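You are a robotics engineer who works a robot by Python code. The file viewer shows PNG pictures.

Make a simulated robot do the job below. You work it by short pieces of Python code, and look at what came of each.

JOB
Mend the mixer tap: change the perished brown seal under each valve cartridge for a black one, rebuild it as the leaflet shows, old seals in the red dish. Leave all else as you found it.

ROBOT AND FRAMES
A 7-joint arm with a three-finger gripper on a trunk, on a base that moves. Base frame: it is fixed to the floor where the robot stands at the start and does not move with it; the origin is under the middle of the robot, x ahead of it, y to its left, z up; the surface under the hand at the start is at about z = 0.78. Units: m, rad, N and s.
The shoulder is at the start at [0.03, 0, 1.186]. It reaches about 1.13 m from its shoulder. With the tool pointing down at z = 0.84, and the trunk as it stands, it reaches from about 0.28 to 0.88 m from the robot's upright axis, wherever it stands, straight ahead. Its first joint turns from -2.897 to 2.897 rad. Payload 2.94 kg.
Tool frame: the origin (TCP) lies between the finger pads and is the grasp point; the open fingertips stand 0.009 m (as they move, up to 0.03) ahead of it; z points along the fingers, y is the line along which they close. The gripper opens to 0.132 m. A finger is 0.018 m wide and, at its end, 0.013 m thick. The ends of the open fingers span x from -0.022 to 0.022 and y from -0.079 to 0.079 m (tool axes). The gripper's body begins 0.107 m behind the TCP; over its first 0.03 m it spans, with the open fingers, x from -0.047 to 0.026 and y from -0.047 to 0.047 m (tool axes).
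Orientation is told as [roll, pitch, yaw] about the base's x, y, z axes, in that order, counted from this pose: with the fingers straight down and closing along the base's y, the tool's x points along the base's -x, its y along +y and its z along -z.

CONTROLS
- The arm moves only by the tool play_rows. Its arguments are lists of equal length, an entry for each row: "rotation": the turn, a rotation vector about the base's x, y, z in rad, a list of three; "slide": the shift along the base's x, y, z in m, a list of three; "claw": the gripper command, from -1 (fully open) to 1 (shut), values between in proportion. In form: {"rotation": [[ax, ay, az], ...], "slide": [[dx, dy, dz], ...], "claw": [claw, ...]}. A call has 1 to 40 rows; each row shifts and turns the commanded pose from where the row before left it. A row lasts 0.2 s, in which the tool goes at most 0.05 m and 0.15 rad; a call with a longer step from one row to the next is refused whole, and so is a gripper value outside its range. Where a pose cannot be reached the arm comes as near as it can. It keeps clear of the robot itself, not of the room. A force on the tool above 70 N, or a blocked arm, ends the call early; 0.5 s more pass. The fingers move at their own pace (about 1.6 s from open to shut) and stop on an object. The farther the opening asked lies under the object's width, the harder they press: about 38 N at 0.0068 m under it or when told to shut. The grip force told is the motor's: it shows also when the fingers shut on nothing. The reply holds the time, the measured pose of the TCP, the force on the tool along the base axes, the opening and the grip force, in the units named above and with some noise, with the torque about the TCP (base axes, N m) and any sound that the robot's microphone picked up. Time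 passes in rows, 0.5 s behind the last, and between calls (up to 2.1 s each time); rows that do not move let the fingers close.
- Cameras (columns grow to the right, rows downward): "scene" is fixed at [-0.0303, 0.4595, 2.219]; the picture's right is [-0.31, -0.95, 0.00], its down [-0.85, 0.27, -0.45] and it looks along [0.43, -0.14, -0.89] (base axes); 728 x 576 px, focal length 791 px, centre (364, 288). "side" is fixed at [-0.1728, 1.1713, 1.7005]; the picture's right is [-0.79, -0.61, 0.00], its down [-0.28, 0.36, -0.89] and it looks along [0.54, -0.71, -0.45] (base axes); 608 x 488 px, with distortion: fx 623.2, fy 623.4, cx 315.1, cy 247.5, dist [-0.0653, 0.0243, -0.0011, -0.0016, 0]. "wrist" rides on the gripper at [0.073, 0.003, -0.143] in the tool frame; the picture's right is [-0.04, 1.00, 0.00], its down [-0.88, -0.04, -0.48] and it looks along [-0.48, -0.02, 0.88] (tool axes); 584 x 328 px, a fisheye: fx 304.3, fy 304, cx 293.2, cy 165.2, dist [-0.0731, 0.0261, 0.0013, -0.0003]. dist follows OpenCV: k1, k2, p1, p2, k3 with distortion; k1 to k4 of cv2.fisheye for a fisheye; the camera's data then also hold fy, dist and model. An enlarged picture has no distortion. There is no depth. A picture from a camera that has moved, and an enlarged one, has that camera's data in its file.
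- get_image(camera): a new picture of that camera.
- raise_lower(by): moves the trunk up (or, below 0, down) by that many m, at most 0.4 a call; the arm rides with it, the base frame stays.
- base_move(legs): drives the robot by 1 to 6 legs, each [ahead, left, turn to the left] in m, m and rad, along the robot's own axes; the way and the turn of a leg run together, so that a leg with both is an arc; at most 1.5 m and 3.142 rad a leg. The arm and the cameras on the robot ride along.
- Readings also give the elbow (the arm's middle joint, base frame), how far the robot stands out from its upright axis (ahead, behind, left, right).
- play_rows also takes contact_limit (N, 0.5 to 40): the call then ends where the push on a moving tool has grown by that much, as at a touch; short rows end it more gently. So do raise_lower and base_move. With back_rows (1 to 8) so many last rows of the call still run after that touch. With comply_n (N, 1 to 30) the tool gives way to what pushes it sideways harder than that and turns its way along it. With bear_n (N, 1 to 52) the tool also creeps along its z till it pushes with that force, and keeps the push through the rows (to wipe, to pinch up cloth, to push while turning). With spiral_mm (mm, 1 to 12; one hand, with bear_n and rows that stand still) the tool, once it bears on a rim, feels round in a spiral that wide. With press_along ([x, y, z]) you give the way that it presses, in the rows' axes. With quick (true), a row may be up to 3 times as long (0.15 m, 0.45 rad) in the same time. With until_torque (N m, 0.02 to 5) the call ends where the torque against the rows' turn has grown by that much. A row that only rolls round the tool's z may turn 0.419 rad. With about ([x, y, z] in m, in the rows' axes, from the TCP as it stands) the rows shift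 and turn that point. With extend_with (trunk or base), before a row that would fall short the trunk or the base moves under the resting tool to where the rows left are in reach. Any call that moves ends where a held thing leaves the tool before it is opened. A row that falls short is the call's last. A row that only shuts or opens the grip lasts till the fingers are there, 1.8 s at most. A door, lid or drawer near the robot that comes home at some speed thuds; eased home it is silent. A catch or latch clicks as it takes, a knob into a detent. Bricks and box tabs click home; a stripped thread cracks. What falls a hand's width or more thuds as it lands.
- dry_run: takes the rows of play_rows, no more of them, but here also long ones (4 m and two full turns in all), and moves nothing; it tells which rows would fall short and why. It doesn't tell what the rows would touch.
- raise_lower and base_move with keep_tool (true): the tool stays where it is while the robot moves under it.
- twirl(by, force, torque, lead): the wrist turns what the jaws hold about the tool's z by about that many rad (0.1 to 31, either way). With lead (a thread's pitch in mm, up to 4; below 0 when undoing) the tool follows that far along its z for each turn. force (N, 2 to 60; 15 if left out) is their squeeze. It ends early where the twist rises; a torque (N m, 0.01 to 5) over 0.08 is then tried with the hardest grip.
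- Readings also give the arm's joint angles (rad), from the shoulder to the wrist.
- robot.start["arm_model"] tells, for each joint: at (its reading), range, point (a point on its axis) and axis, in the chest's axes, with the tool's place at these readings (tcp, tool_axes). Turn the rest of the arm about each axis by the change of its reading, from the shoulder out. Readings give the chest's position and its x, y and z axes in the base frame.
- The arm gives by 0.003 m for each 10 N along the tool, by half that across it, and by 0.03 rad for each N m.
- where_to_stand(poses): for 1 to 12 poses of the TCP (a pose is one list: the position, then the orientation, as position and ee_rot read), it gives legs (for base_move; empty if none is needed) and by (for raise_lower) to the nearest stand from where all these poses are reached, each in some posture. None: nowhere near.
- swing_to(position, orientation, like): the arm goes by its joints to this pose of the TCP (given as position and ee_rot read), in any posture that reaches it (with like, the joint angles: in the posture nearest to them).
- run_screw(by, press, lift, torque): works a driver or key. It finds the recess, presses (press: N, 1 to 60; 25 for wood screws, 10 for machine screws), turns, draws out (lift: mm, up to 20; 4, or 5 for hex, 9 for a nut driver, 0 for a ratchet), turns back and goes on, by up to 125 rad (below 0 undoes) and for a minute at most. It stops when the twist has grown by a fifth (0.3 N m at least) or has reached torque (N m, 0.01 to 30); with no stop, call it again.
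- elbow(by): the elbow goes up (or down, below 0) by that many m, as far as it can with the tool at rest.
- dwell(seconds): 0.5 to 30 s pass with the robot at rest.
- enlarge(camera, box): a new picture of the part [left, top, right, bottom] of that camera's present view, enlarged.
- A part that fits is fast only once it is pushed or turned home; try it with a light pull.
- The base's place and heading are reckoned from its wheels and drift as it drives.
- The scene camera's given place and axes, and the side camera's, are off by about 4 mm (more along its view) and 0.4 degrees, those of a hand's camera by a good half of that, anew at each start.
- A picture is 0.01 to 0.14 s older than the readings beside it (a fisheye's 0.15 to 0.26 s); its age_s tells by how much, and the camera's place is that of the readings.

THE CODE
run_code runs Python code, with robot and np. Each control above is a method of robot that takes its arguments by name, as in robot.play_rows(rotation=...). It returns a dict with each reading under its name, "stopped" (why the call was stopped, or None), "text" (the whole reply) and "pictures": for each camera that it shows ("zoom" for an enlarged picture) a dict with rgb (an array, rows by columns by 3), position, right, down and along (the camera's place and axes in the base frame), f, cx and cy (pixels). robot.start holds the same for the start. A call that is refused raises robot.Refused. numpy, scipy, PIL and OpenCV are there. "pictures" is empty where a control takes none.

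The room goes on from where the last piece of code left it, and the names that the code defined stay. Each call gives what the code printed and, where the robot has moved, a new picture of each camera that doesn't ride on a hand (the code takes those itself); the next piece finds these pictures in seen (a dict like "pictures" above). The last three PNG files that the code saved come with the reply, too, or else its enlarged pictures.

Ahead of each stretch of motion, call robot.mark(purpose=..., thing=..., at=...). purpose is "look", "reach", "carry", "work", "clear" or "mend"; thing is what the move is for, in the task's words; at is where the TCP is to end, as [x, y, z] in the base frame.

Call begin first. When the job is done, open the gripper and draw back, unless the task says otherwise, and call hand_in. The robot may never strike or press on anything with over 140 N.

Request:
begin()

```text
The code runs in /workdir/runs/start0.
time_s: 0.0
position: [0.5055, 0.0241, 0.9115]
ee_rot: [-0.002, 0.001, 0.0]
wrist_force: [-0.2, -0.1, -0.2]
ft_torque: [-0.01, -0.01, -0.03]
width: 0.1322
finger_force: 0.0
joint angles: [-0.049, 0.232, 0.569, 1.854, 0.0, 0.483, 0.049]
elbow: [0.272, 0.0111, 1.5301]
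trunk travel left (down, up): [-0.25, 0.29]
robot x, y, heading: [0.0001, 0.0014, 0.003]
stands out: [0.559, 0.292, 0.272, 0.27]
chest position: [0.0042, 0.0009, 1.1849]
chest axes: [[1.0, 0.0, -0.0042], [0.0, 1.0, -0.0011], [0.0042, 0.0011, 1.0]]
at 0 s; pictures: scene, side
```

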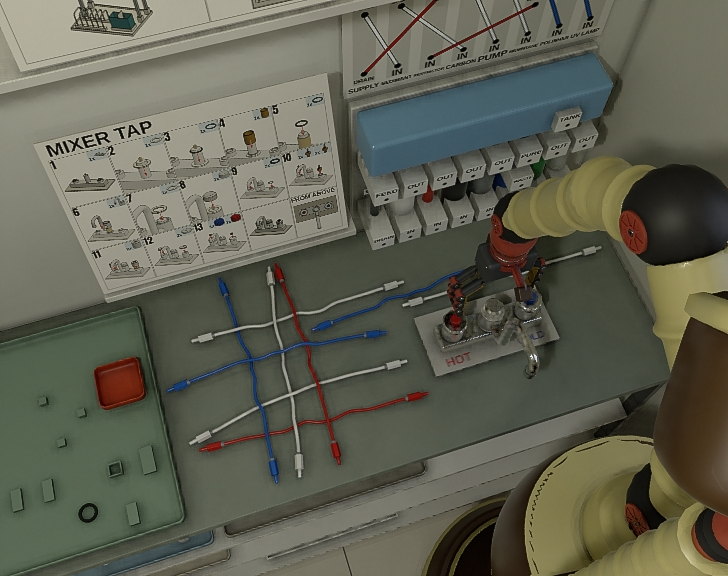

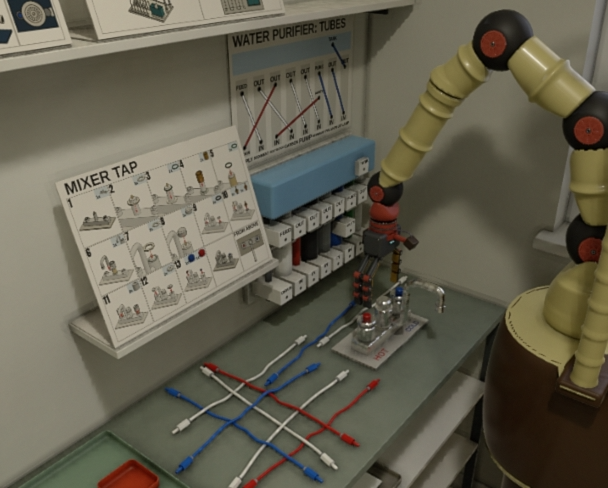

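```python
from PIL import Image
def save(p,name):
    Image.fromarray(p['rgb']).save(name)
r=robot.enlarge(camera='scene',box=[30,70,370,310]); save(r['pictures']['zoom'],'a.png'); print(r['text'])
r=robot.enlarge(camera='scene',box=[410,270,570,390]); save(r['pictures']['zoom'],'b.png')
r=robot.enlarge(camera='scene',box=[0,300,240,576]); save(r['pictures']['zoom'],'c.png')
print(robot.start.keys()); print(robot.start['arm_model'])
print({k:v for k,v in r['pictures']['zoom'].items() if k!='rgb'})
```

```text
2.14 times; it has an f, cx and cy of its own
dict_keys(['stopped', 'text', 'time_s', 'position', 'ee_rot', 'wrist_force', 'ft_torque', 'width', 'finger_force', 'joint angles', 'elbow', 'trunk travel left (down, up)', 'robot x, y, heading', 'stands out', 'chest position', 'chest axes', 'pictures', 'arm_model'])
{'at': [-0.04869, 0.23213, 0.56933, 1.85337, -0.00017, 0.48346, 0.04869], 'range': [[-2.86234, 2.86234], [-1.46608, 2.05949], [-0.45379, 1.65806], [0.03491, 2.56563], [-2.86234, 2.86234], [-2.00713, 2.00713], [-3.00197, 3.00197]], 'point': [[0.0257, -0.0011, -0.1768], [0.025, -0.0013, 0.0012], [0.0754, 0.001, 0.219], [0.2642, 0.01, 0.3455], [0.363, 0.0149, 0.2486], [0.4952, 0.0216, 0.001], [0.4957, 0.0217, -0.069]], 'axis': [[0.0042, 0.0011, -1.0], [-0.0486, 0.9988, 0.0009], [-0.0486, 0.9988, 0.0009], [-0.0486, 0.9988, 0.0009], [0.4709, 0.0237, -0.8819], [-0.0487, 0.9988, 0.0008], [0.0075, 0.0012, -1.0]], 'slides': [False, False, False, False, False, False, False], 'tcp': [0.4972, 0.0219, -0.2669], 'tool_axes': [[-1.0, -0.0001, -0.0075], [-0.0001, 1.0, 0.0012], [0.0075, 0.0012, -1.0]]}
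{'position': array([-0.0303,  0.4595,  2.219 ]), 'right': array([-0.3067, -0.9518,  0.    ]), 'down': array([-0.8497,  0.2738, -0.4507]), 'along': array([ 0.429 , -0.1382, -0.8927]), 'f': 1651.4, 'cx': 759.7, 'cy': -25.0, 'age_s': 0.134}
at 0 s; pictures: a.png, b.png, c.png
```

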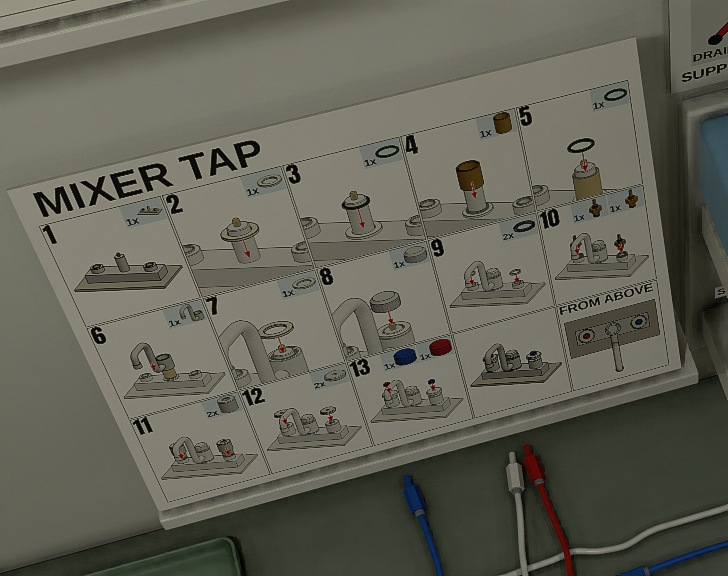

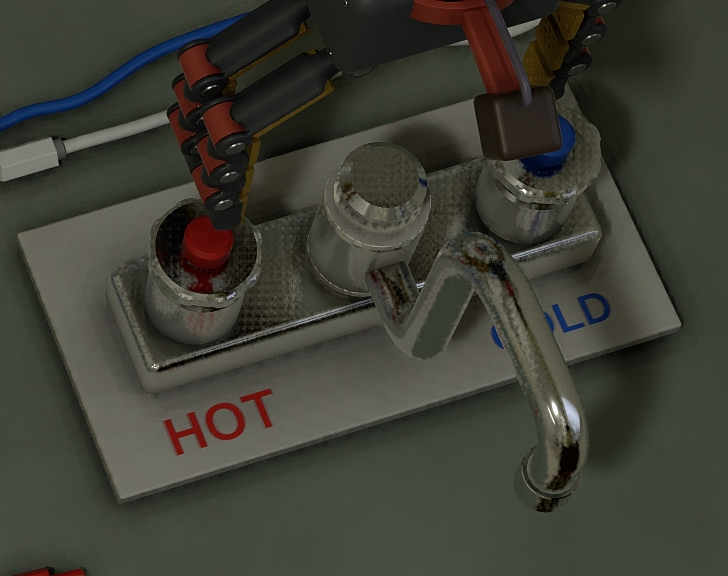

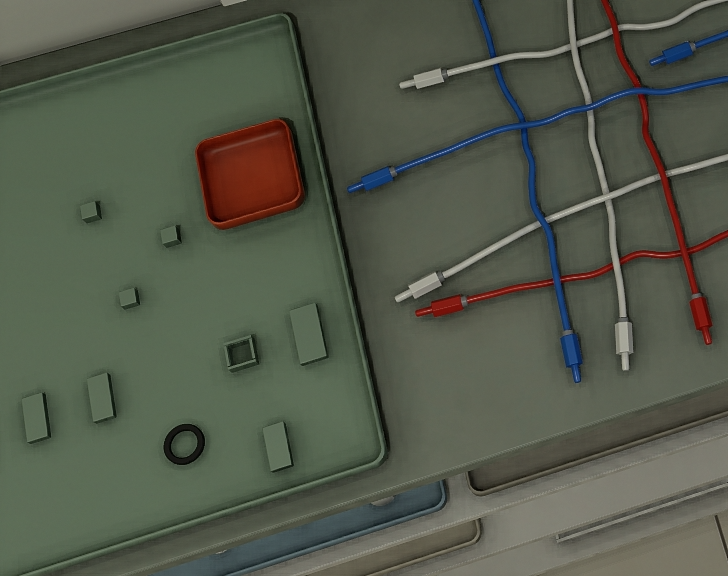

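```python
def Z(cam,box,name):
    r=robot.enlarge(camera=cam,box=box); p=r['pictures']['zoom']; save(p,name); return p
Z('scene',[220,140,345,240],'a.png')
Z('scene',[90,200,215,300],'b.png')
Z('scene',[175,180,300,280],'c.png')
```

```text
at 0 s; pictures: a.png, b.png, c.png
```

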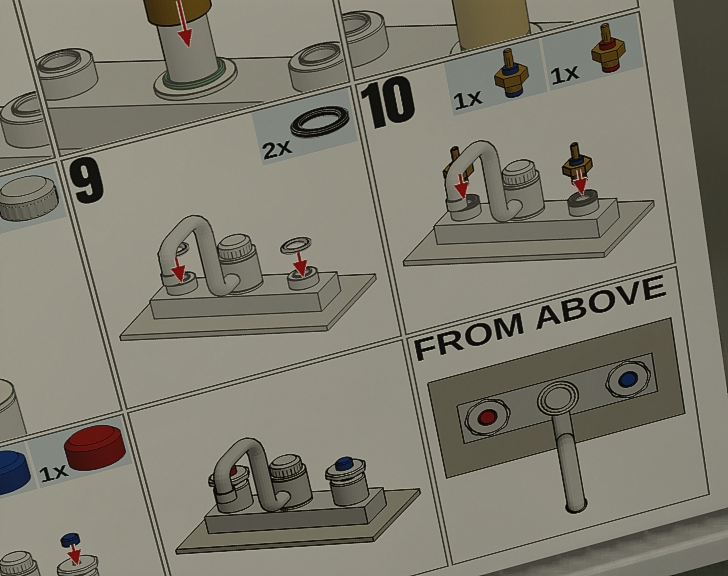

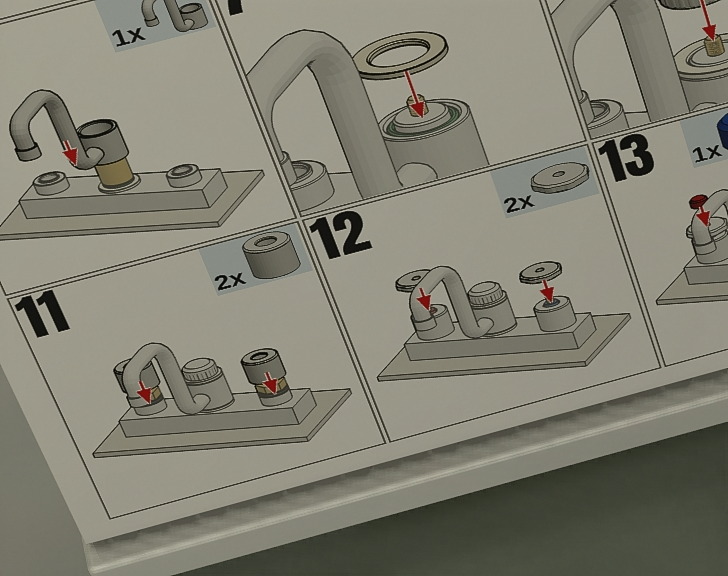

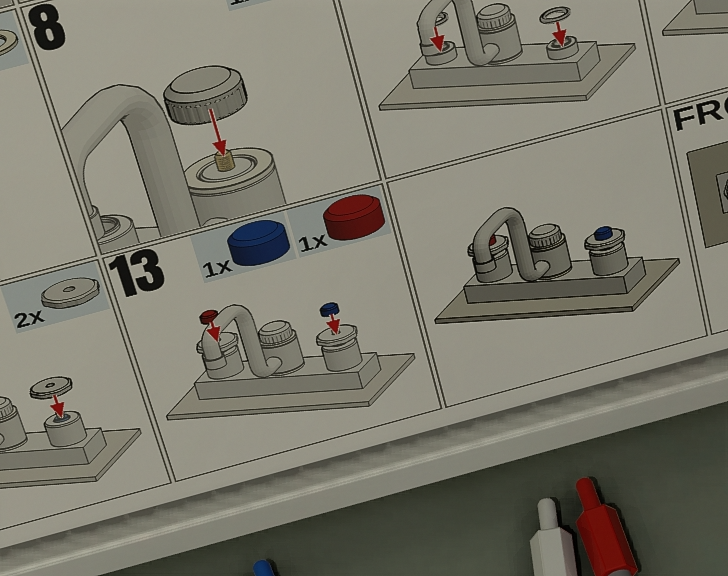

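```python
Z('side',[330,270,450,370],'a.png')
r=robot.get_image(camera='wrist'); save(r['pictures']['wrist'],'b.png'); print({k:v for k,v in r['pictures']['wrist'].items() if k!='rgb'})
Z('side',[50,120,290,340],'c.png')
```

```text
{'position': array([0.4334, 0.0282, 1.0569]), 'right': array([ 4.54e-02,  9.99e-01, -4.00e-04]), 'down': array([ 0.8791, -0.0398,  0.475 ]), 'along': array([ 0.4746, -0.022 , -0.88  ]), 'f': 304.3, 'cx': 293.2, 'cy': 165.2, 'fy': 304.0, 'dist': array([-0.0731,  0.0261,  0.0013, -0.0003]), 'model': 'fisheye', 'age_s': 0.167}
at 0 s; pictures: a.png, b.png, c.png
```

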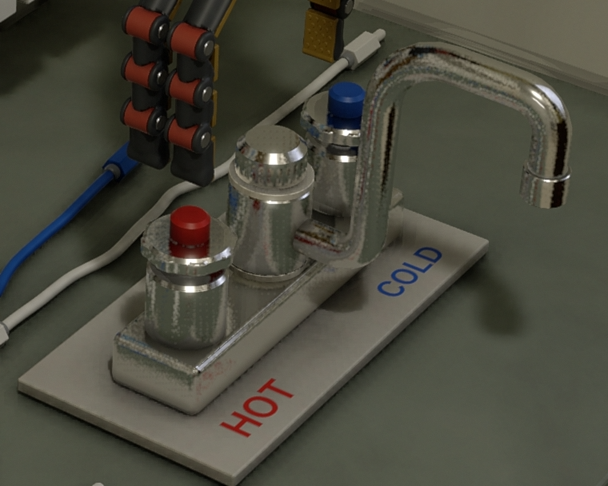

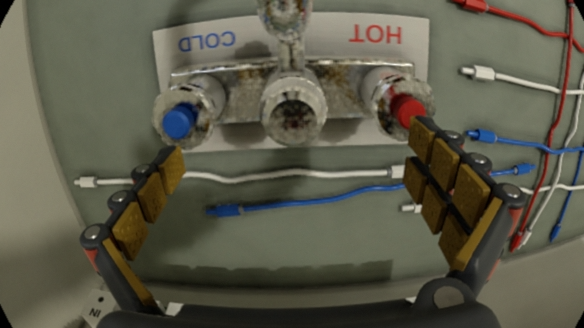

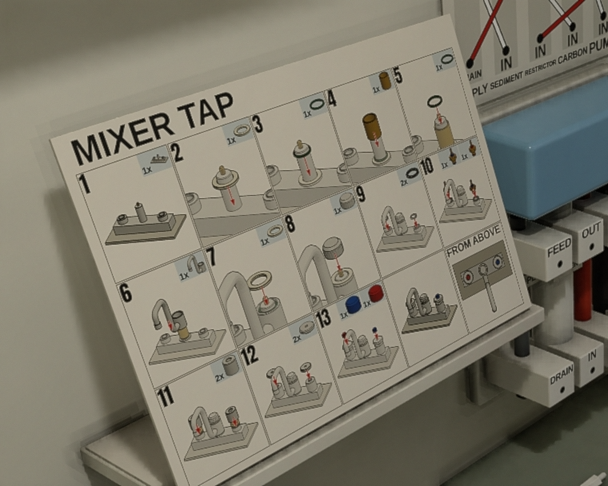

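```python
Z('scene',[275,135,340,190],'a.png')
Z('scene',[0,430,170,565],'b.png')
Z('scene',[110,440,400,576],'c.png')
```

```text
at 0 s; pictures: a.png, b.png, c.png
```

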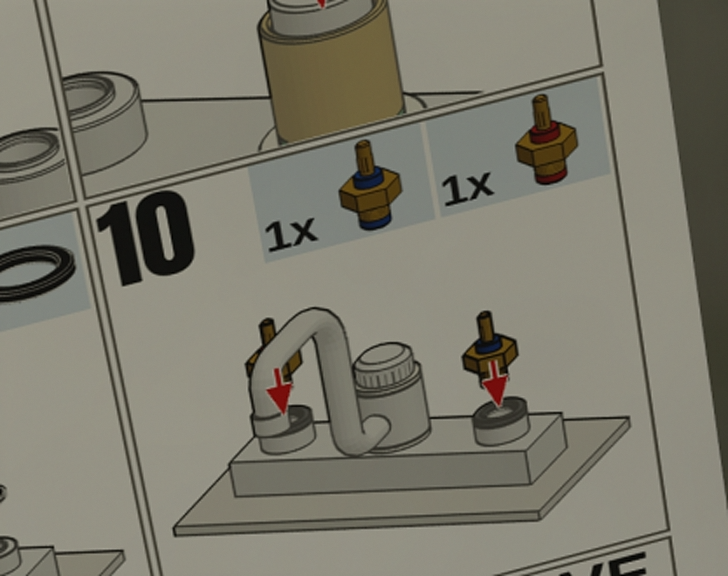

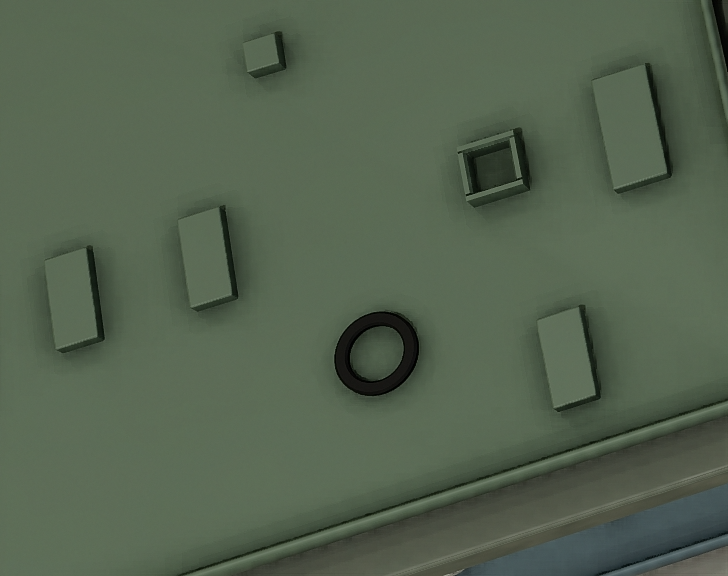

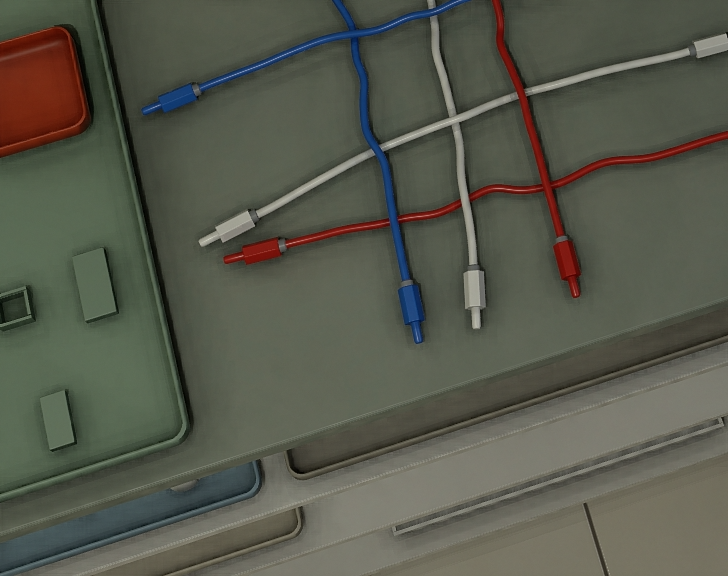

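```python
Z('wrist',[140,0,450,170],'a.png')
Z('side',[330,340,520,488],'b.png')
Z('side',[0,400,200,488],'c.png')
```

```text
at 0 s; pictures: a.png, b.png, c.png
```

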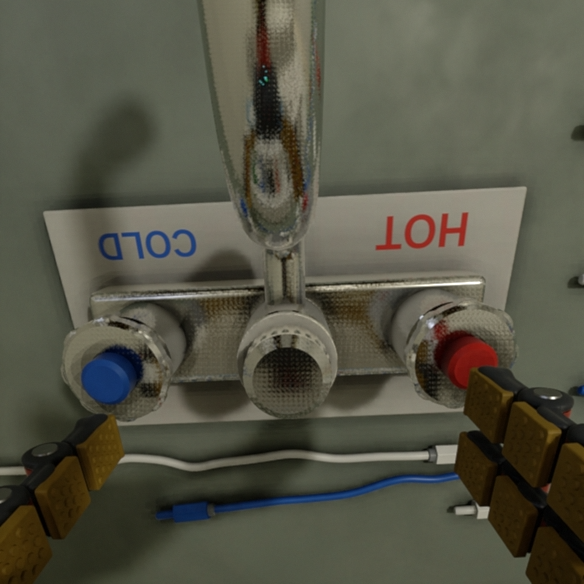

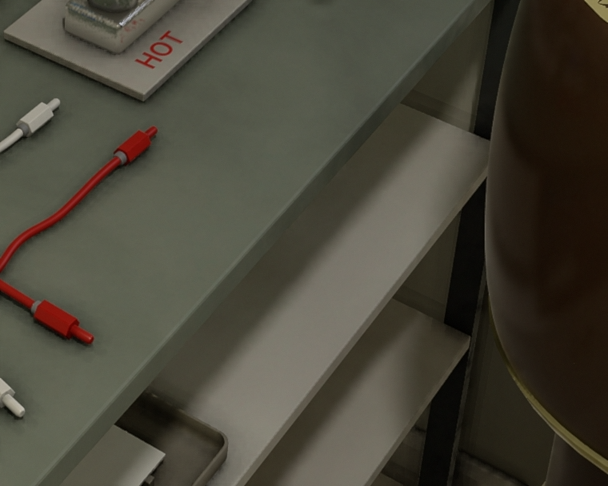

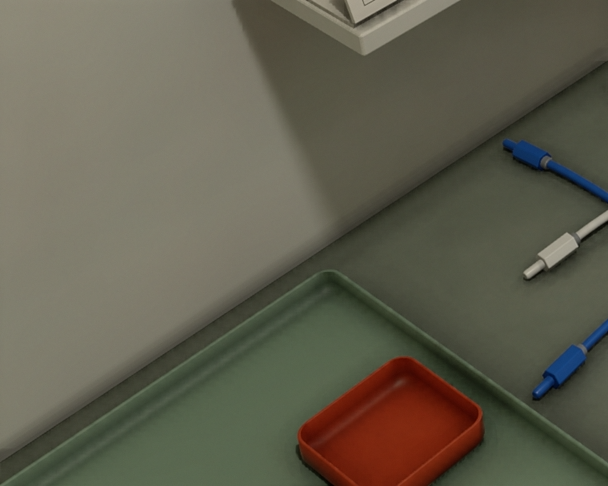

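```python
import cv2
from scipy.spatial.transform import Rotation as Rot
np.set_printoptions(precision=4,suppress=True,linewidth=160)
def ray(p,u,v):
    f=p['f']; fy=p.get('fy',f)
    if 'dist' in p and p['dist'] is not None:
        K=np.array([[f,0,p['cx']],[0,fy,p['cy']],[0,0,1.]])
        pt=np.array([[[u,v]]],float)
        if p.get('model')=='fisheye': x,y=cv2.fisheye.undistortPoints(pt,K,np.array(p['dist'],float))[0,0]
        else: x,y=cv2.undistortPoints(pt,K,np.array(p['dist'],float))[0,0]
    else: x,y=(u-p['cx'])/f,(v-p['cy'])/fy
    d=x*np.array(p['right'])+y*np.array(p['down'])+np.array(p['along'])
    return np.array(p['position'],float),d/np.linalg.norm(d)
def onz(p,u,v,z):
    o,d=ray(p,u,v); return o+d*(z-o[2])/d[2]
def proj(p,P):
    q=np.array(P,float)-p['position']; c=np.array([q@p['right'],q@p['down'],q@p['along']])
    f=p['f']; fy=p.get('fy',f)
    if 'dist' in p and p['dist'] is not None:
        K=np.array([[f,0,p['cx']],[0,fy,p['cy']],[0,0,1.]])
        if p.get('model')=='fisheye': return cv2.fisheye.projectPoints(c.reshape(1,1,3),np.zeros(3),np.zeros(3),K,np.array(p['dist'],float))[0].ravel()
        return cv2.projectPoints(c.reshape(1,1,3),np.zeros(3),np.zeros(3),K,np.array(p['dist'],float))[0].ravel()
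    return np.array([p['cx']+f*c[0]/c[2],p['cy']+fy*c[1]/c[2]])
def tri(*obs):
    A=np.zeros((3,3));b=np.zeros(3);R=[]
    for p,u,v in obs:
        o,d=ray(p,u,v);M=np.eye(3)-np.outer(d,d);A+=M;b+=M@o;R.append((o,M))
    P=np.linalg.solve(A,b); return P,np.array([np.linalg.norm(M@(P-o)) for o,M in R])
S0=robot.start['pictures']['scene']; D0=robot.start['pictures']['side']
print(robot.start['pictures'].keys())
sT=Z('scene',[410,270,570,390],'a.png'); dT=Z('side',[330,270,450,370],'b.png'); wT=Z('wrist',[140,0,450,170],'c.png')
print('red top',tri((sT,208,240),(dT,190,216),(wT,472,362)))
print('blue top',tri((dT,347,92),(wT,105,379)))
print('mid top',tri((sT,383,175),(dT,272,143),(wT,288,378)))
print('plate corners')
print(tri((sT,119,497),(dT,236,477),(wT,526,187)))
print(tri((sT,681,323),(dT,489,241),(wT,44,211)))
print(tri((sT,18,234),(dT,19,381)))
for n,(u,v) in dict(ring=(88,512),dish=(120,383),sq=(114,468),c1=(42,400),c2=(81,412),c3=(61,442),b1=(148,459),b2=(133,513),b3=(47,489),b4=(16,499),trayFR=(185,518),trayBR=(140,307),edge1=(200,528),edge2=(640,392),wall=(100,300)).items():
    print(n,onz(S0,u,v,0.785))
```

```text
dict_keys(['scene', 'wrist', 'side'])
red top (array([0.4946, 0.105 , 0.8801]), array([0.0064, 0.0043, 0.0028]))
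blue top (array([ 0.4942, -0.0531,  0.878 ]), array([0.0006, 0.0006]))
mid top (array([0.496 , 0.0281, 0.886 ]), array([0.0073, 0.0049, 0.0028]))
plate corners
(array([0.4305, 0.1586, 0.7845]), array([0.0075, 0.0058, 0.0023]))
(array([ 0.4301, -0.0988,  0.7882]), array([0.0071, 0.0051, 0.0042]))
(array([0.5569, 0.1627, 0.7896]), array([0.0054, 0.0054]))
ring [0.3849 0.8408 0.785 ]
dish [0.6082 0.7445 0.785 ]
sq [0.449  0.7834 0.785 ]
c1 [0.6197 0.8911 0.785 ]
c2 [0.5734 0.8244 0.785 ]
c3 [0.5271 0.8684 0.785 ]
b1 [0.4463 0.7213 0.785 ]
b2 [0.3587 0.765  0.785 ]
b3 [0.4481 0.9046 0.785 ]
b4 [0.4473 0.9598 0.785 ]
trayFR [0.3219 0.679  0.785 ]
trayBR [0.756  0.6782 0.785 ]
edge1 [0.2969 0.6575 0.785 ]
edge2 [ 0.2866 -0.1946  0.785 ]
wall [0.7962 0.752  0.785 ]
at 0 s; pictures: a.png, b.png, c.png
```

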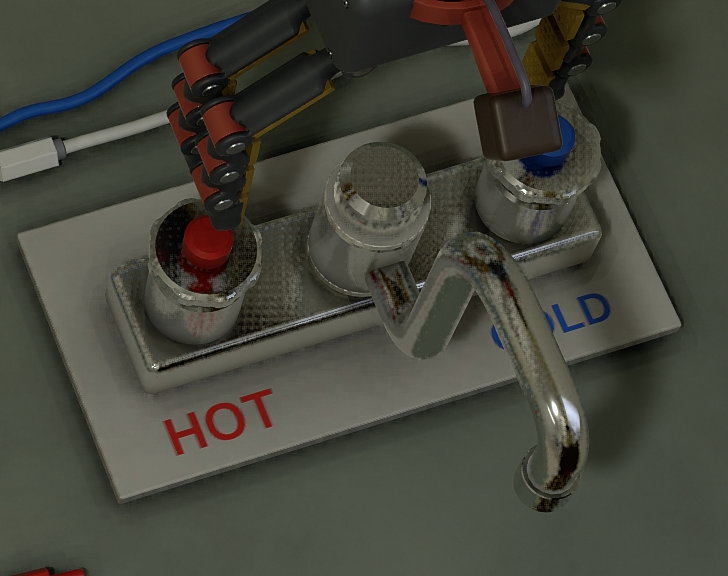

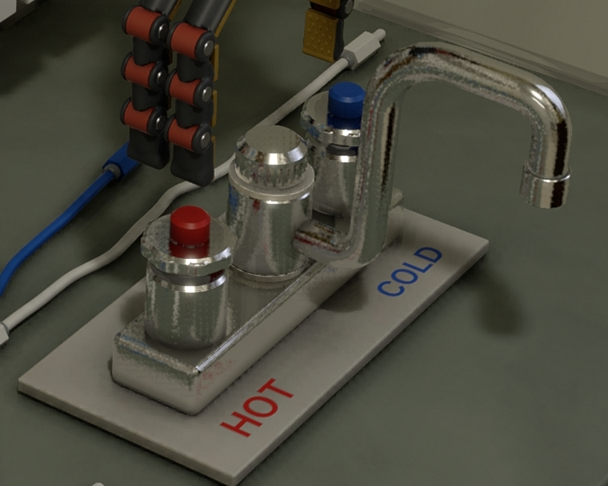

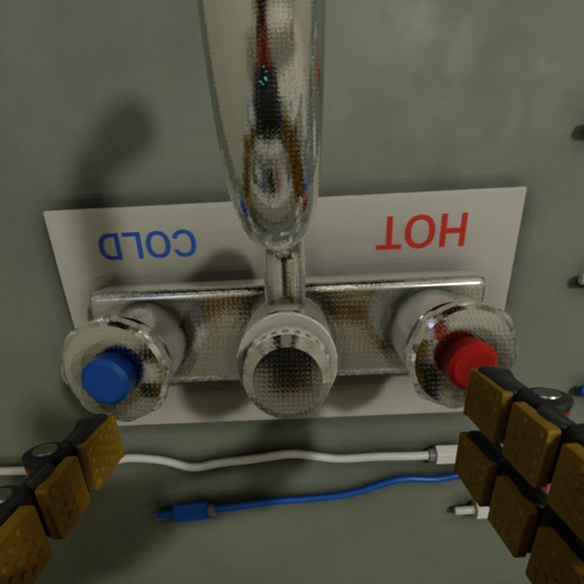

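```python
dH=Z('side',[345,300,395,355],'a.png')
sR=Z('scene',[60,490,120,535],'b.png')
dG=Z('side',[335,190,445,320],'c.png')
for p in (dH,sR,dG): print(p['rgb'].shape,p['f'],p['cx'],p['cy'])
print('spout top',tri((sT,480,255),(dT,405,62)), tri((sT,566,440),(dT,548,100)))
print('spout end',tri((sT,546,485),(dT,546,200)))
```

```text
(486, 608, 3) 5474.2 -180.3 -461.9
(576, 728, 3) 9600.8 3688.5 -2435.9
(486, 608, 3) 2321.6 23.7 214.7
spout top (array([0.4218, 0.0341, 0.9647]), array([0.0056, 0.0056])) (array([0.3422, 0.0362, 0.9723]), array([0.0033, 0.0033]))
spout end (array([0.3426, 0.0309, 0.9147]), array([0.0056, 0.0056]))
at 0 s; pictures: a.png, b.png, c.png
```

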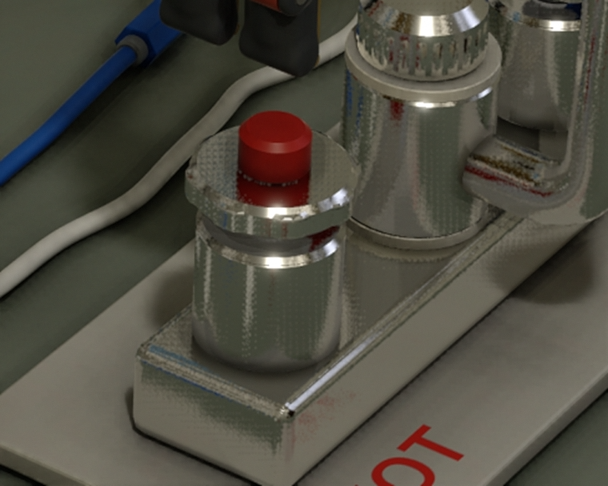

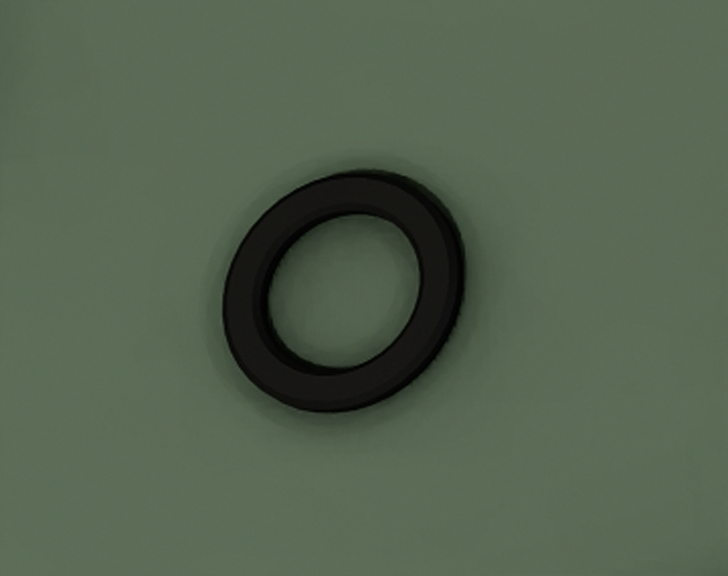

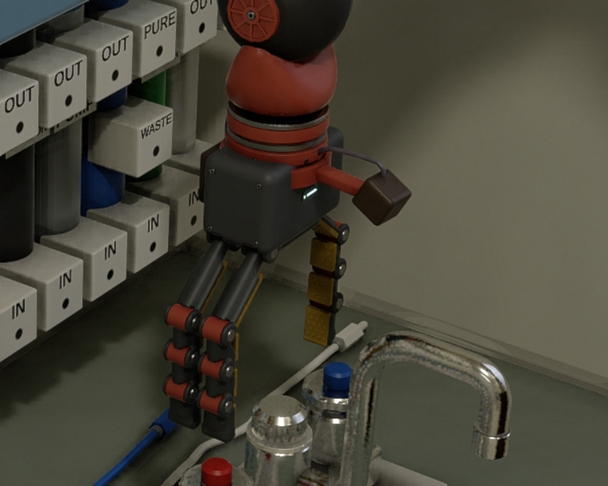

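```python
def plane(p,a,b):
    o,d1=ray(p,*a);_,d2=ray(p,*b);n=np.cross(d1,d2);return n/np.linalg.norm(n),o
def line2(p1,a1,b1,p2,a2,b2,ys):
    n1,o1=plane(p1,a1,b1);n2,o2=plane(p2,a2,b2)
    return [np.linalg.solve(np.array([n1,n2,[0,1,0]]),[n1@o1,n2@o2,y]) for y in ys]
print('upper shelf',line2(S0,(0,90),(340,14),D0,(0,78),(414,6),[0.2,0.7]))
print('leaflet ledge',tri((S0,107,302),(D0,118,357)),tri((S0,355,234),(D0,277,266)))
print('table edge',line2(S0,(200,528),(640,392),D0,(352,488),(484,341),[0.0,0.4]))
R0=np.diag([-1.,1,-1])
def Rof(e): return Rot.from_euler('xyz',e).as_matrix()@R0
ST={'r':robot.start}
def cur(): 
    r=ST['r']; return np.array(r['position'],float),np.array(r['ee_rot'],float)
def show(r,tag=''):
    print(tag,'t',r['time_s'],'p',np.array(r['position']),'e',np.array(r['ee_rot']),'F',r['wrist_force'],'T',r['ft_torque'],'w',r['width'],'g',r['finger_force'],'stop',r['stopped'])
def claw_of(w): return float(np.clip(1-2*w/0.132,-1,1))
print(robot.where_to_stand(poses=[[0.494,-0.053,0.85,0,0,0],[0.385,0.84,0.81,0,0,0],[0.608,0.745,0.83,0,0,0],[0.45,1.1,0.81,0,0,0]])['text'])
```

```text
upper shelf [array([0.65  , 0.2   , 1.5338]), array([0.6603, 0.7   , 1.5315])]
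leaflet ledge (array([0.6379, 0.6871, 1.0397]), array([0.0043, 0.0043])) (array([0.6401, 0.2572, 1.0337]), array([0.004, 0.004]))
table edge [array([0.3073, 0.    , 0.7038]), array([0.3161, 0.4   , 0.6865])]
legs: [[0.0, 0.45, 0.0]]
by: 0.0
at 0 s; pictures: scene, side
```

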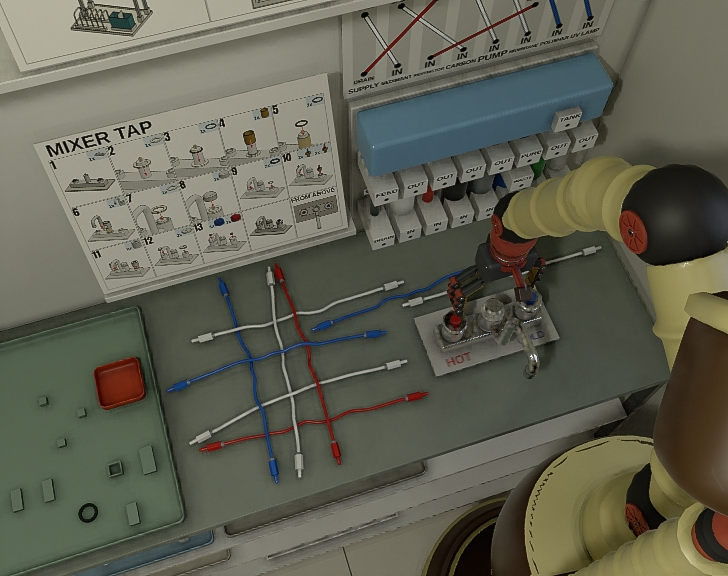

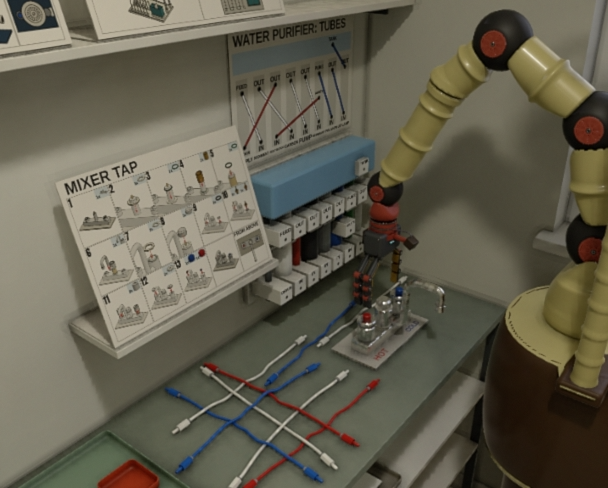

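```python
CMD={'p':np.array([0.5055,0.0241,0.9115]),'e':np.array([0.,0,0]),'c':-1.0}
def mkrows(wps,v=0.04,w=0.14,blend=0.03,ease=True,start=None):
    # wps: (pos, euler or None, claw or None); rounded corners, eased ends
    s=start or CMD
    P=[np.r_[s['p'],s['e'],s['c']]]
    for wp in wps:
        q=P[-1].copy(); q[:3]=wp[0]
        if len(wp)>1 and wp[1] is not None: q[3:6]=wp[1]
        if len(wp)>2 and wp[2] is not None: q[6]=wp[2]
        P.append(q)
    D=[P[0]]
    for i in range(1,len(P)):
        if i<len(P)-1 and blend>0:
            la=np.linalg.norm(P[i][:3]-P[i-1][:3]);lb=np.linalg.norm(P[i+1][:3]-P[i][:3])
            a=P[i]+(P[i-1]-P[i])*min(0.5,blend/max(la,1e-6));b=P[i]+(P[i+1]-P[i])*min(0.5,blend/max(lb,1e-6))
            for t in np.linspace(0,1,30)[1:]: D.append(D[-1]*0+ (D0_:=None or 0)) if False else None
            st=D[-1]
            for t in np.linspace(0,1,40)[1:]: D.append(st+(a-st)*t)
            for t in np.linspace(0,1,20)[1:]: D.append((1-t)**2*a+2*t*(1-t)*P[i]+t*t*b)
        else:
            st=D[-1]
            for t in np.linspace(0,1,40)[1:]: D.append(st+(P[i]-st)*t)
    D=np.array(D); dd=np.diff(D,axis=0)
    cost=np.maximum(np.linalg.norm(dd[:,:3],axis=1)/v,np.linalg.norm(dd[:,3:6],axis=1)/w)+1e-9
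    S=np.r_[0,np.cumsum(cost)]; T=S[-1]
    n=max(1,int(np.ceil(T+(1.3 if ease and T>1 else 0))))
    wt=np.ones(n)
    if ease and n>=3: wt[0]=0.6; wt[-1]=0.35; wt[-2]=min(wt[-2],0.75)
    ss=np.r_[0,np.cumsum(wt)]/wt.sum()*T
    Q=np.array([np.interp(ss,S,D[:,k]) for k in range(7)]).T
    rot=[Rot.from_matrix(Rof(Q[i+1,3:6])@Rof(Q[i,3:6]).T).as_rotvec().tolist() for i in range(n)]
    return dict(rotation=rot,slide=np.diff(Q[:,:3],axis=0).tolist(),claw=np.clip(Q[1:,6],-1,1).tolist()),Q
LOG=[]
def sync(r):
    CMD['p']=np.array(r['position'],float); e=np.array(r['ee_rot'],float)
    e[2]+=2*np.pi*np.round((CMD['e'][2]-e[2])/(2*np.pi)); CMD['e']=e
def go(wps,hold=0,tag='',v=0.04,w=0.14,blend=0.03,ease=True,quiet=False,**kw):
    rows,Q=mkrows(wps,v,w,blend,ease)
    for i in range(hold):
        rows['rotation'].append([0,0,0]);rows['slide'].append([0,0,0]);rows['claw'].append(rows['claw'][-1])
    r=robot.play_rows(**rows,**kw); ST['r']=r; LOG.append(r['text'])
    CMD['p']=Q[-1,:3].copy();CMD['e']=Q[-1,3:6].copy();CMD['c']=float(Q[-1,6])
    if r['stopped']: sync(r)
    if not quiet: show(r,tag)
    return r
def W(name=None):
    p=robot.get_image(camera='wrist')['pictures']['wrist']
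    if name: save(p,name)
    return p
W0=robot.start['pictures']['wrist']
robot.mark(purpose='look',thing='black seals on the tray',at=[0.49,0.50,1.03])
r=go([([0.5055,0.04,0.97],[0.1,0,0]),([0.5055,0.08,1.03],[0.42,0,0])])
print(r['text'])
r=robot.base_move(legs=[[-0.012,0.42,0]]); ST['r']=r; print(r['text'])
W1=W('a.png')
```

```text
t 2.2 p [0.5052 0.08   1.033 ] e [0.415 0.    0.   ] F [1.3, -0.8, 1.2] T [-0.01, 0.0, 0.0] w 0.1322 g 0.1 stop None
time_s: 2.2
position: [0.5052, 0.08, 1.033]
ee_rot: [0.415, 0.0, 0.0]
wrist_force: [1.3, -0.8, 1.2]
ft_torque: [-0.01, 0.0, 0.0]
width: 0.1322
finger_force: 0.1
joint angles: [0.063, 0.073, 0.511, 1.864, 0.593, 0.808, -0.504]
elbow: [0.2057, -0.0102, 1.5731]
joints allow a turn about the tool's z of: [3.491, -2.618]
trunk travel left (down, up): [-0.25, 0.29]
robot x, y, heading: [0.0001, 0.0014, 0.003]
stands out: [0.569, 0.292, 0.271, 0.27]
chest position: [0.0057, 0.001, 1.1841]
chest axes: [[1.0, 0.0, -0.0037], [0.0, 1.0, -0.0008], [0.0037, 0.0008, 1.0]]
time_s: 5.4
position: [0.4895, 0.4968, 1.0334]
ee_rot: [0.42, -0.001, -0.002]
wrist_force: [0.3, 0.1, 0.2]
ft_torque: [-0.03, 0.0, 0.04]
width: 0.1322
finger_force: 0.1
joint angles: [0.065, 0.073, 0.513, 1.864, 0.597, 0.81, -0.508]
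elbow: [0.1901, 0.4053, 1.5727]
trunk travel left (down, up): [-0.25, 0.29]
robot x, y, heading: [-0.0094, 0.4164, 0.004]
stands out: [0.569, 0.292, 0.272, 0.27]
chest position: [-0.0088, 0.4191, 1.1846]
chest axes: [[1.0, -0.0006, -0.0038], [0.0006, 1.0, -0.0012], [0.0038, 0.0012, 1.0]]
at 5 s; pictures: scene, side, a.png
```

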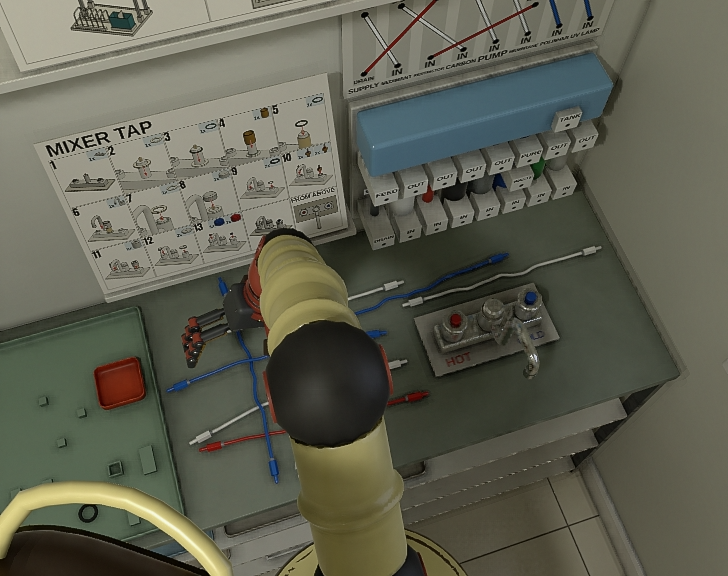

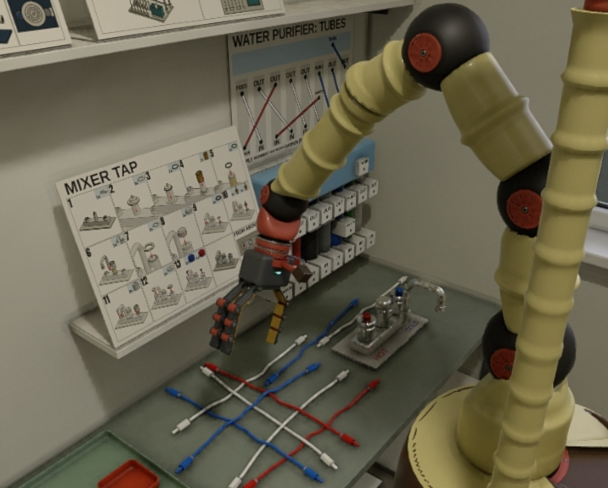

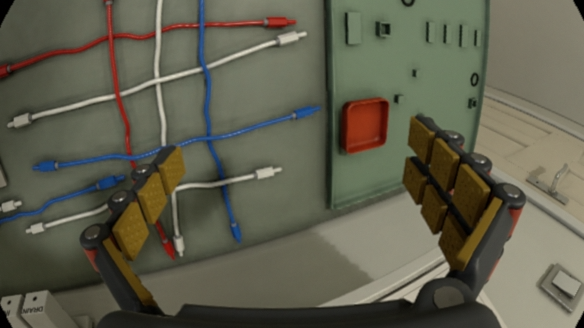

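```python
wA=Z('wrist',[400,0,510,125],'a.png')
wB=Z('wrist',[330,0,440,160],'b.png')
for n,(u,v) in dict(ring2=(475,79),sq2=(472,103),ring1=(408,0),dish=(366,124),sq=(383,30),c2=(399,98),c3=(415,73),b1=(353,28),b3=(431,32),b4=(447,34)).items(): print(n,onz(W1,u,v,0.785))
S1=seen['scene']
sT1=Z('scene',[410,270,570,390],'c.png')
```

```text
ring2 [0.5358 1.0709 0.785 ]
sq2 [0.5957 1.0703 0.785 ]
ring1 [0.3809 0.8287 0.785 ]
dish [0.5985 0.7381 0.785 ]
sq [0.4387 0.7696 0.785 ]
c2 [0.5607 0.8118 0.785 ]
c3 [0.5161 0.8502 0.785 ]
b1 [0.4365 0.7098 0.785 ]
b3 [0.4363 0.892  0.785 ]
b4 [0.4368 0.9439 0.785 ]
at 5 s; pictures: a.png, b.png, c.png
```

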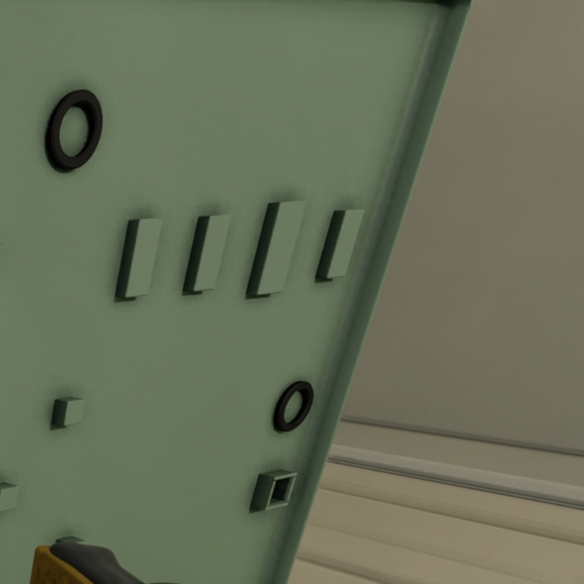

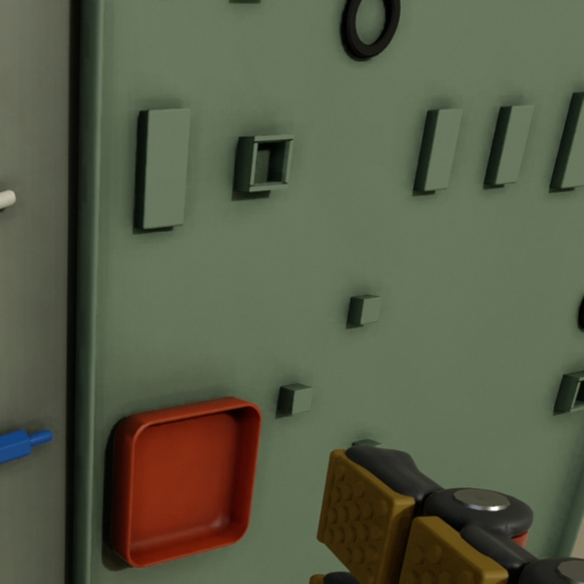

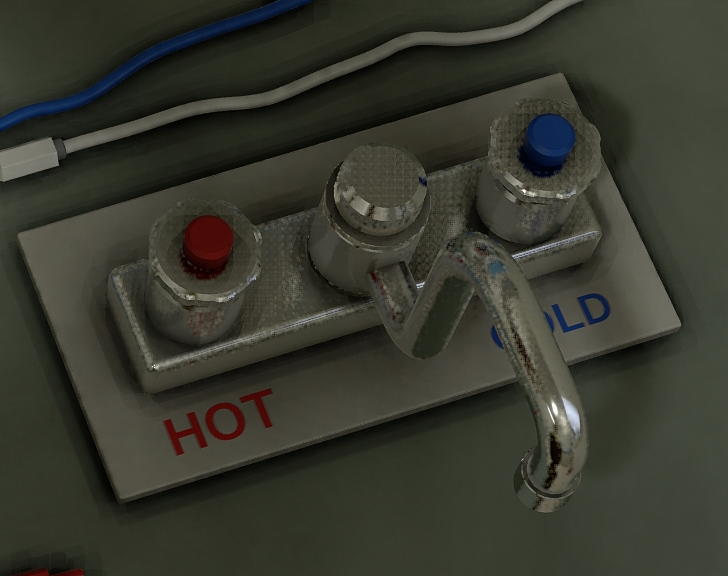

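```python
sync(ST['r'])
def dry(wps):
    p=CMD['p'].copy();e=CMD['e'].copy();rot=[];sl=[]
    for P,E in wps:
        rot.append(Rot.from_matrix(Rof(E)@Rof(e).T).as_rotvec().tolist());sl.append((np.array(P)-p).tolist());p=np.array(P,float);e=np.array(E,float)
    return robot.dry_run(rotation=rot,slide=sl,claw=[CMD['c']]*len(rot))['text']
for P in ([0.536,1.07,0.812],[0.545,1.085,0.812],[0.56,1.10,0.812]):
    print(P,dry([(np.array(P)+[0,0,0.1],[0,0,0]),(P,[0,0,0])]))
print(dry([([0.494,-0.053,1.0],[0,0,-1.57]),([0.494,-0.053,0.84],[0,0,-1.57])]))
print(robot.where_to_stand(poses=[[0.494,-0.053,0.85,0,0,0],[0.385,0.84,0.81,0,0,0],[0.545,1.085,0.812,0,0,0],[0.545,1.085,0.92,0,0,0]])['text'])
```

```text
[0.536, 1.07, 0.812] every row is in reach
[0.545, 1.085, 0.812] every row is in reach
[0.56, 1.1, 0.812] would fall short: row 1, 2 (row 1: the arm is stretched; short by 0.006 m and 0.0 rad; no clear posture reaches the last pose from here; it does with the base 0.071 m ahead and 0.071 to the left; it does with the tool turned by [0.524, 0.0, 0.0] rad about the base axes; with extend_with the robot looks for a place from which the rows are in reach)
every row is in reach
legs: [[0.0, 0.15, 0.0]]
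by: 0.0
at 5 s; pictures: scene, side
```

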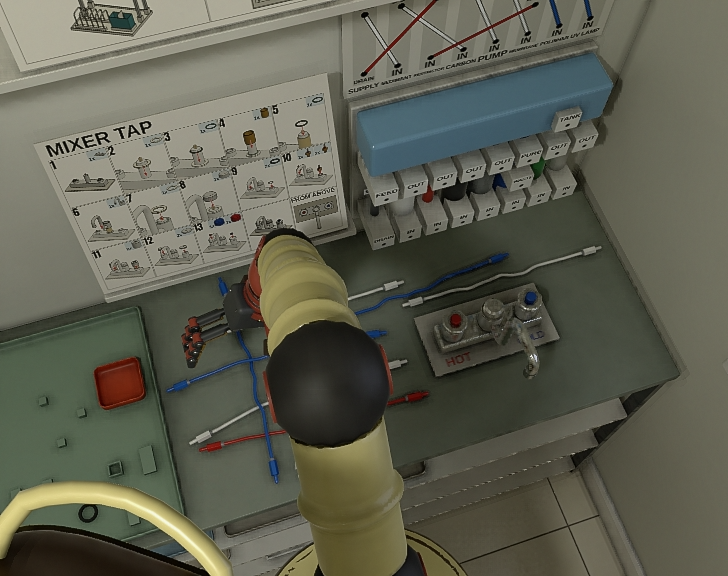

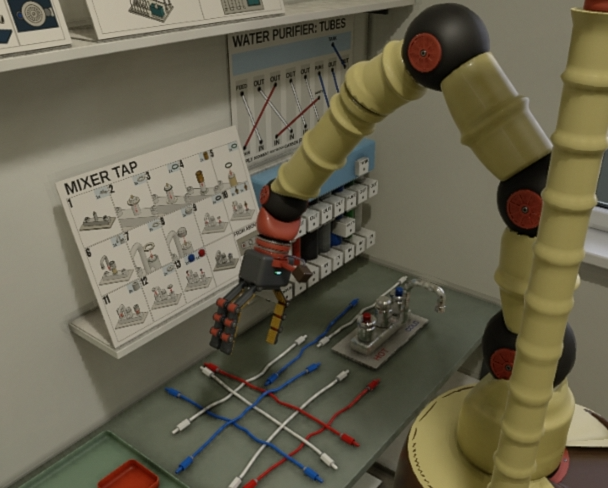

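```python
def topmap(p,x0,x1,y0,y1,z,res=0.001,grid=0.05,name='a.png',gain=1.5):
    xs=np.arange(x1,x0,-res); ys=np.arange(y1,y0,-res)
    X,Y=np.meshgrid(xs,ys,indexing='ij'); q=np.stack([X,Y,np.full_like(X,z)],-1)-p['position']
    c=np.stack([q@p['right'],q@p['down'],q@p['along']],-1)
    if p.get('model')=='fisheye':
        K=np.array([[p['f'],0,p['cx']],[0,p['fy'],p['cy']],[0,0,1.]])
        uv=cv2.fisheye.projectPoints(c.reshape(-1,1,3),np.zeros(3),np.zeros(3),K,np.array(p['dist'],float))[0].reshape(X.shape+(2,)); U,V=uv[...,0],uv[...,1]
    else: U=p['cx']+p['f']*c[...,0]/c[...,2]; V=p['cy']+p['f']*c[...,1]/c[...,2]
    im=cv2.remap(p['rgb'],U.astype('f4'),V.astype('f4'),cv2.INTER_LINEAR); im=np.clip(im*gain,0,255).astype('u1')
    if grid:
        for x in np.arange(np.ceil(x0/grid)*grid,x1,grid):
            i=int(round((x1-x)/res)); cv2.line(im,(0,i),(im.shape[1],i),(255,255,0),1); cv2.putText(im,'%.3f'%x,(0,i-2),0,0.35,(0,255,255),1)
        for y in np.arange(np.ceil(y0/grid)*grid,y1,grid):
            j=int(round((y1-y)/res)); cv2.line(im,(j,0),(j,im.shape[0]),(255,255,0),1); cv2.putText(im,'%.3f'%y,(j+2,10),0,0.35,(0,255,255),1)
    if name: Image.fromarray(im).save(name)
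    return im
pz=robot.enlarge(camera='scene',box=[330,180,700,470])['pictures']['zoom']
_=topmap(pz,0.25,0.72,-0.35,0.40,0.78,res=0.0008)
```

```text
at 5 s; pictures: a.png
```

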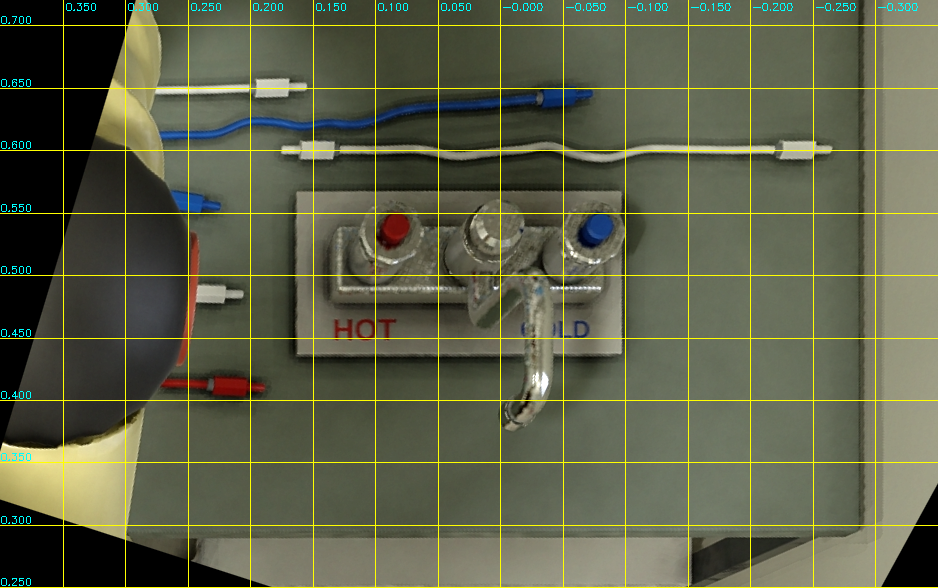

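```python
YW=-np.pi/2; E0=[0,0,YW]
robot.mark(purpose='reach',thing='red cap',at=[0.494,0.107,0.90])
r=go([([0.494,0.16,1.01],[0,0,YW*0.9],claw_of(0.045)),([0.494,0.107,0.955],E0,claw_of(0.04))],hold=1,blend=0.05)
print(r['text'])
W2=W('a.png'); w2=Z('wrist',[200,60,390,240],'b.png'); d2=Z('side',[325,250,425,360],'c.png')
```

```text
t 10.0 p [0.4918 0.1077 0.9549] e [ 0.001  0.003 -1.572] F [-0.1, 0.8, -0.1] T [-0.05, -0.01, 0.01] w 0.0397 g 0.2 stop None
time_s: 10.0
position: [0.4918, 0.1077, 0.9549]
ee_rot: [0.001, 0.003, -1.572]
wrist_force: [-0.1, 0.8, -0.1]
ft_torque: [-0.05, -0.01, 0.01]
width: 0.0397
finger_force: 0.2
joint angles: [0.579, 0.375, 0.422, 1.66, 0.005, 0.684, 0.988]
elbow: [0.2422, 0.2695, 1.5226]
joints allow a turn about the tool's z of: [1.92, -4.014]
trunk travel left (down, up): [-0.25, 0.29]
robot x, y, heading: [-0.0094, 0.4162, 0.004]
stands out: [0.574, 0.292, 0.27, 0.374]
chest position: [-0.009, 0.4155, 1.1849]
chest axes: [[1.0, -0.0007, -0.0043], [0.0007, 1.0, 0.0015], [0.0043, -0.0015, 1.0]]
at 10 s; pictures: scene, side, a.png, b.png, c.png
```

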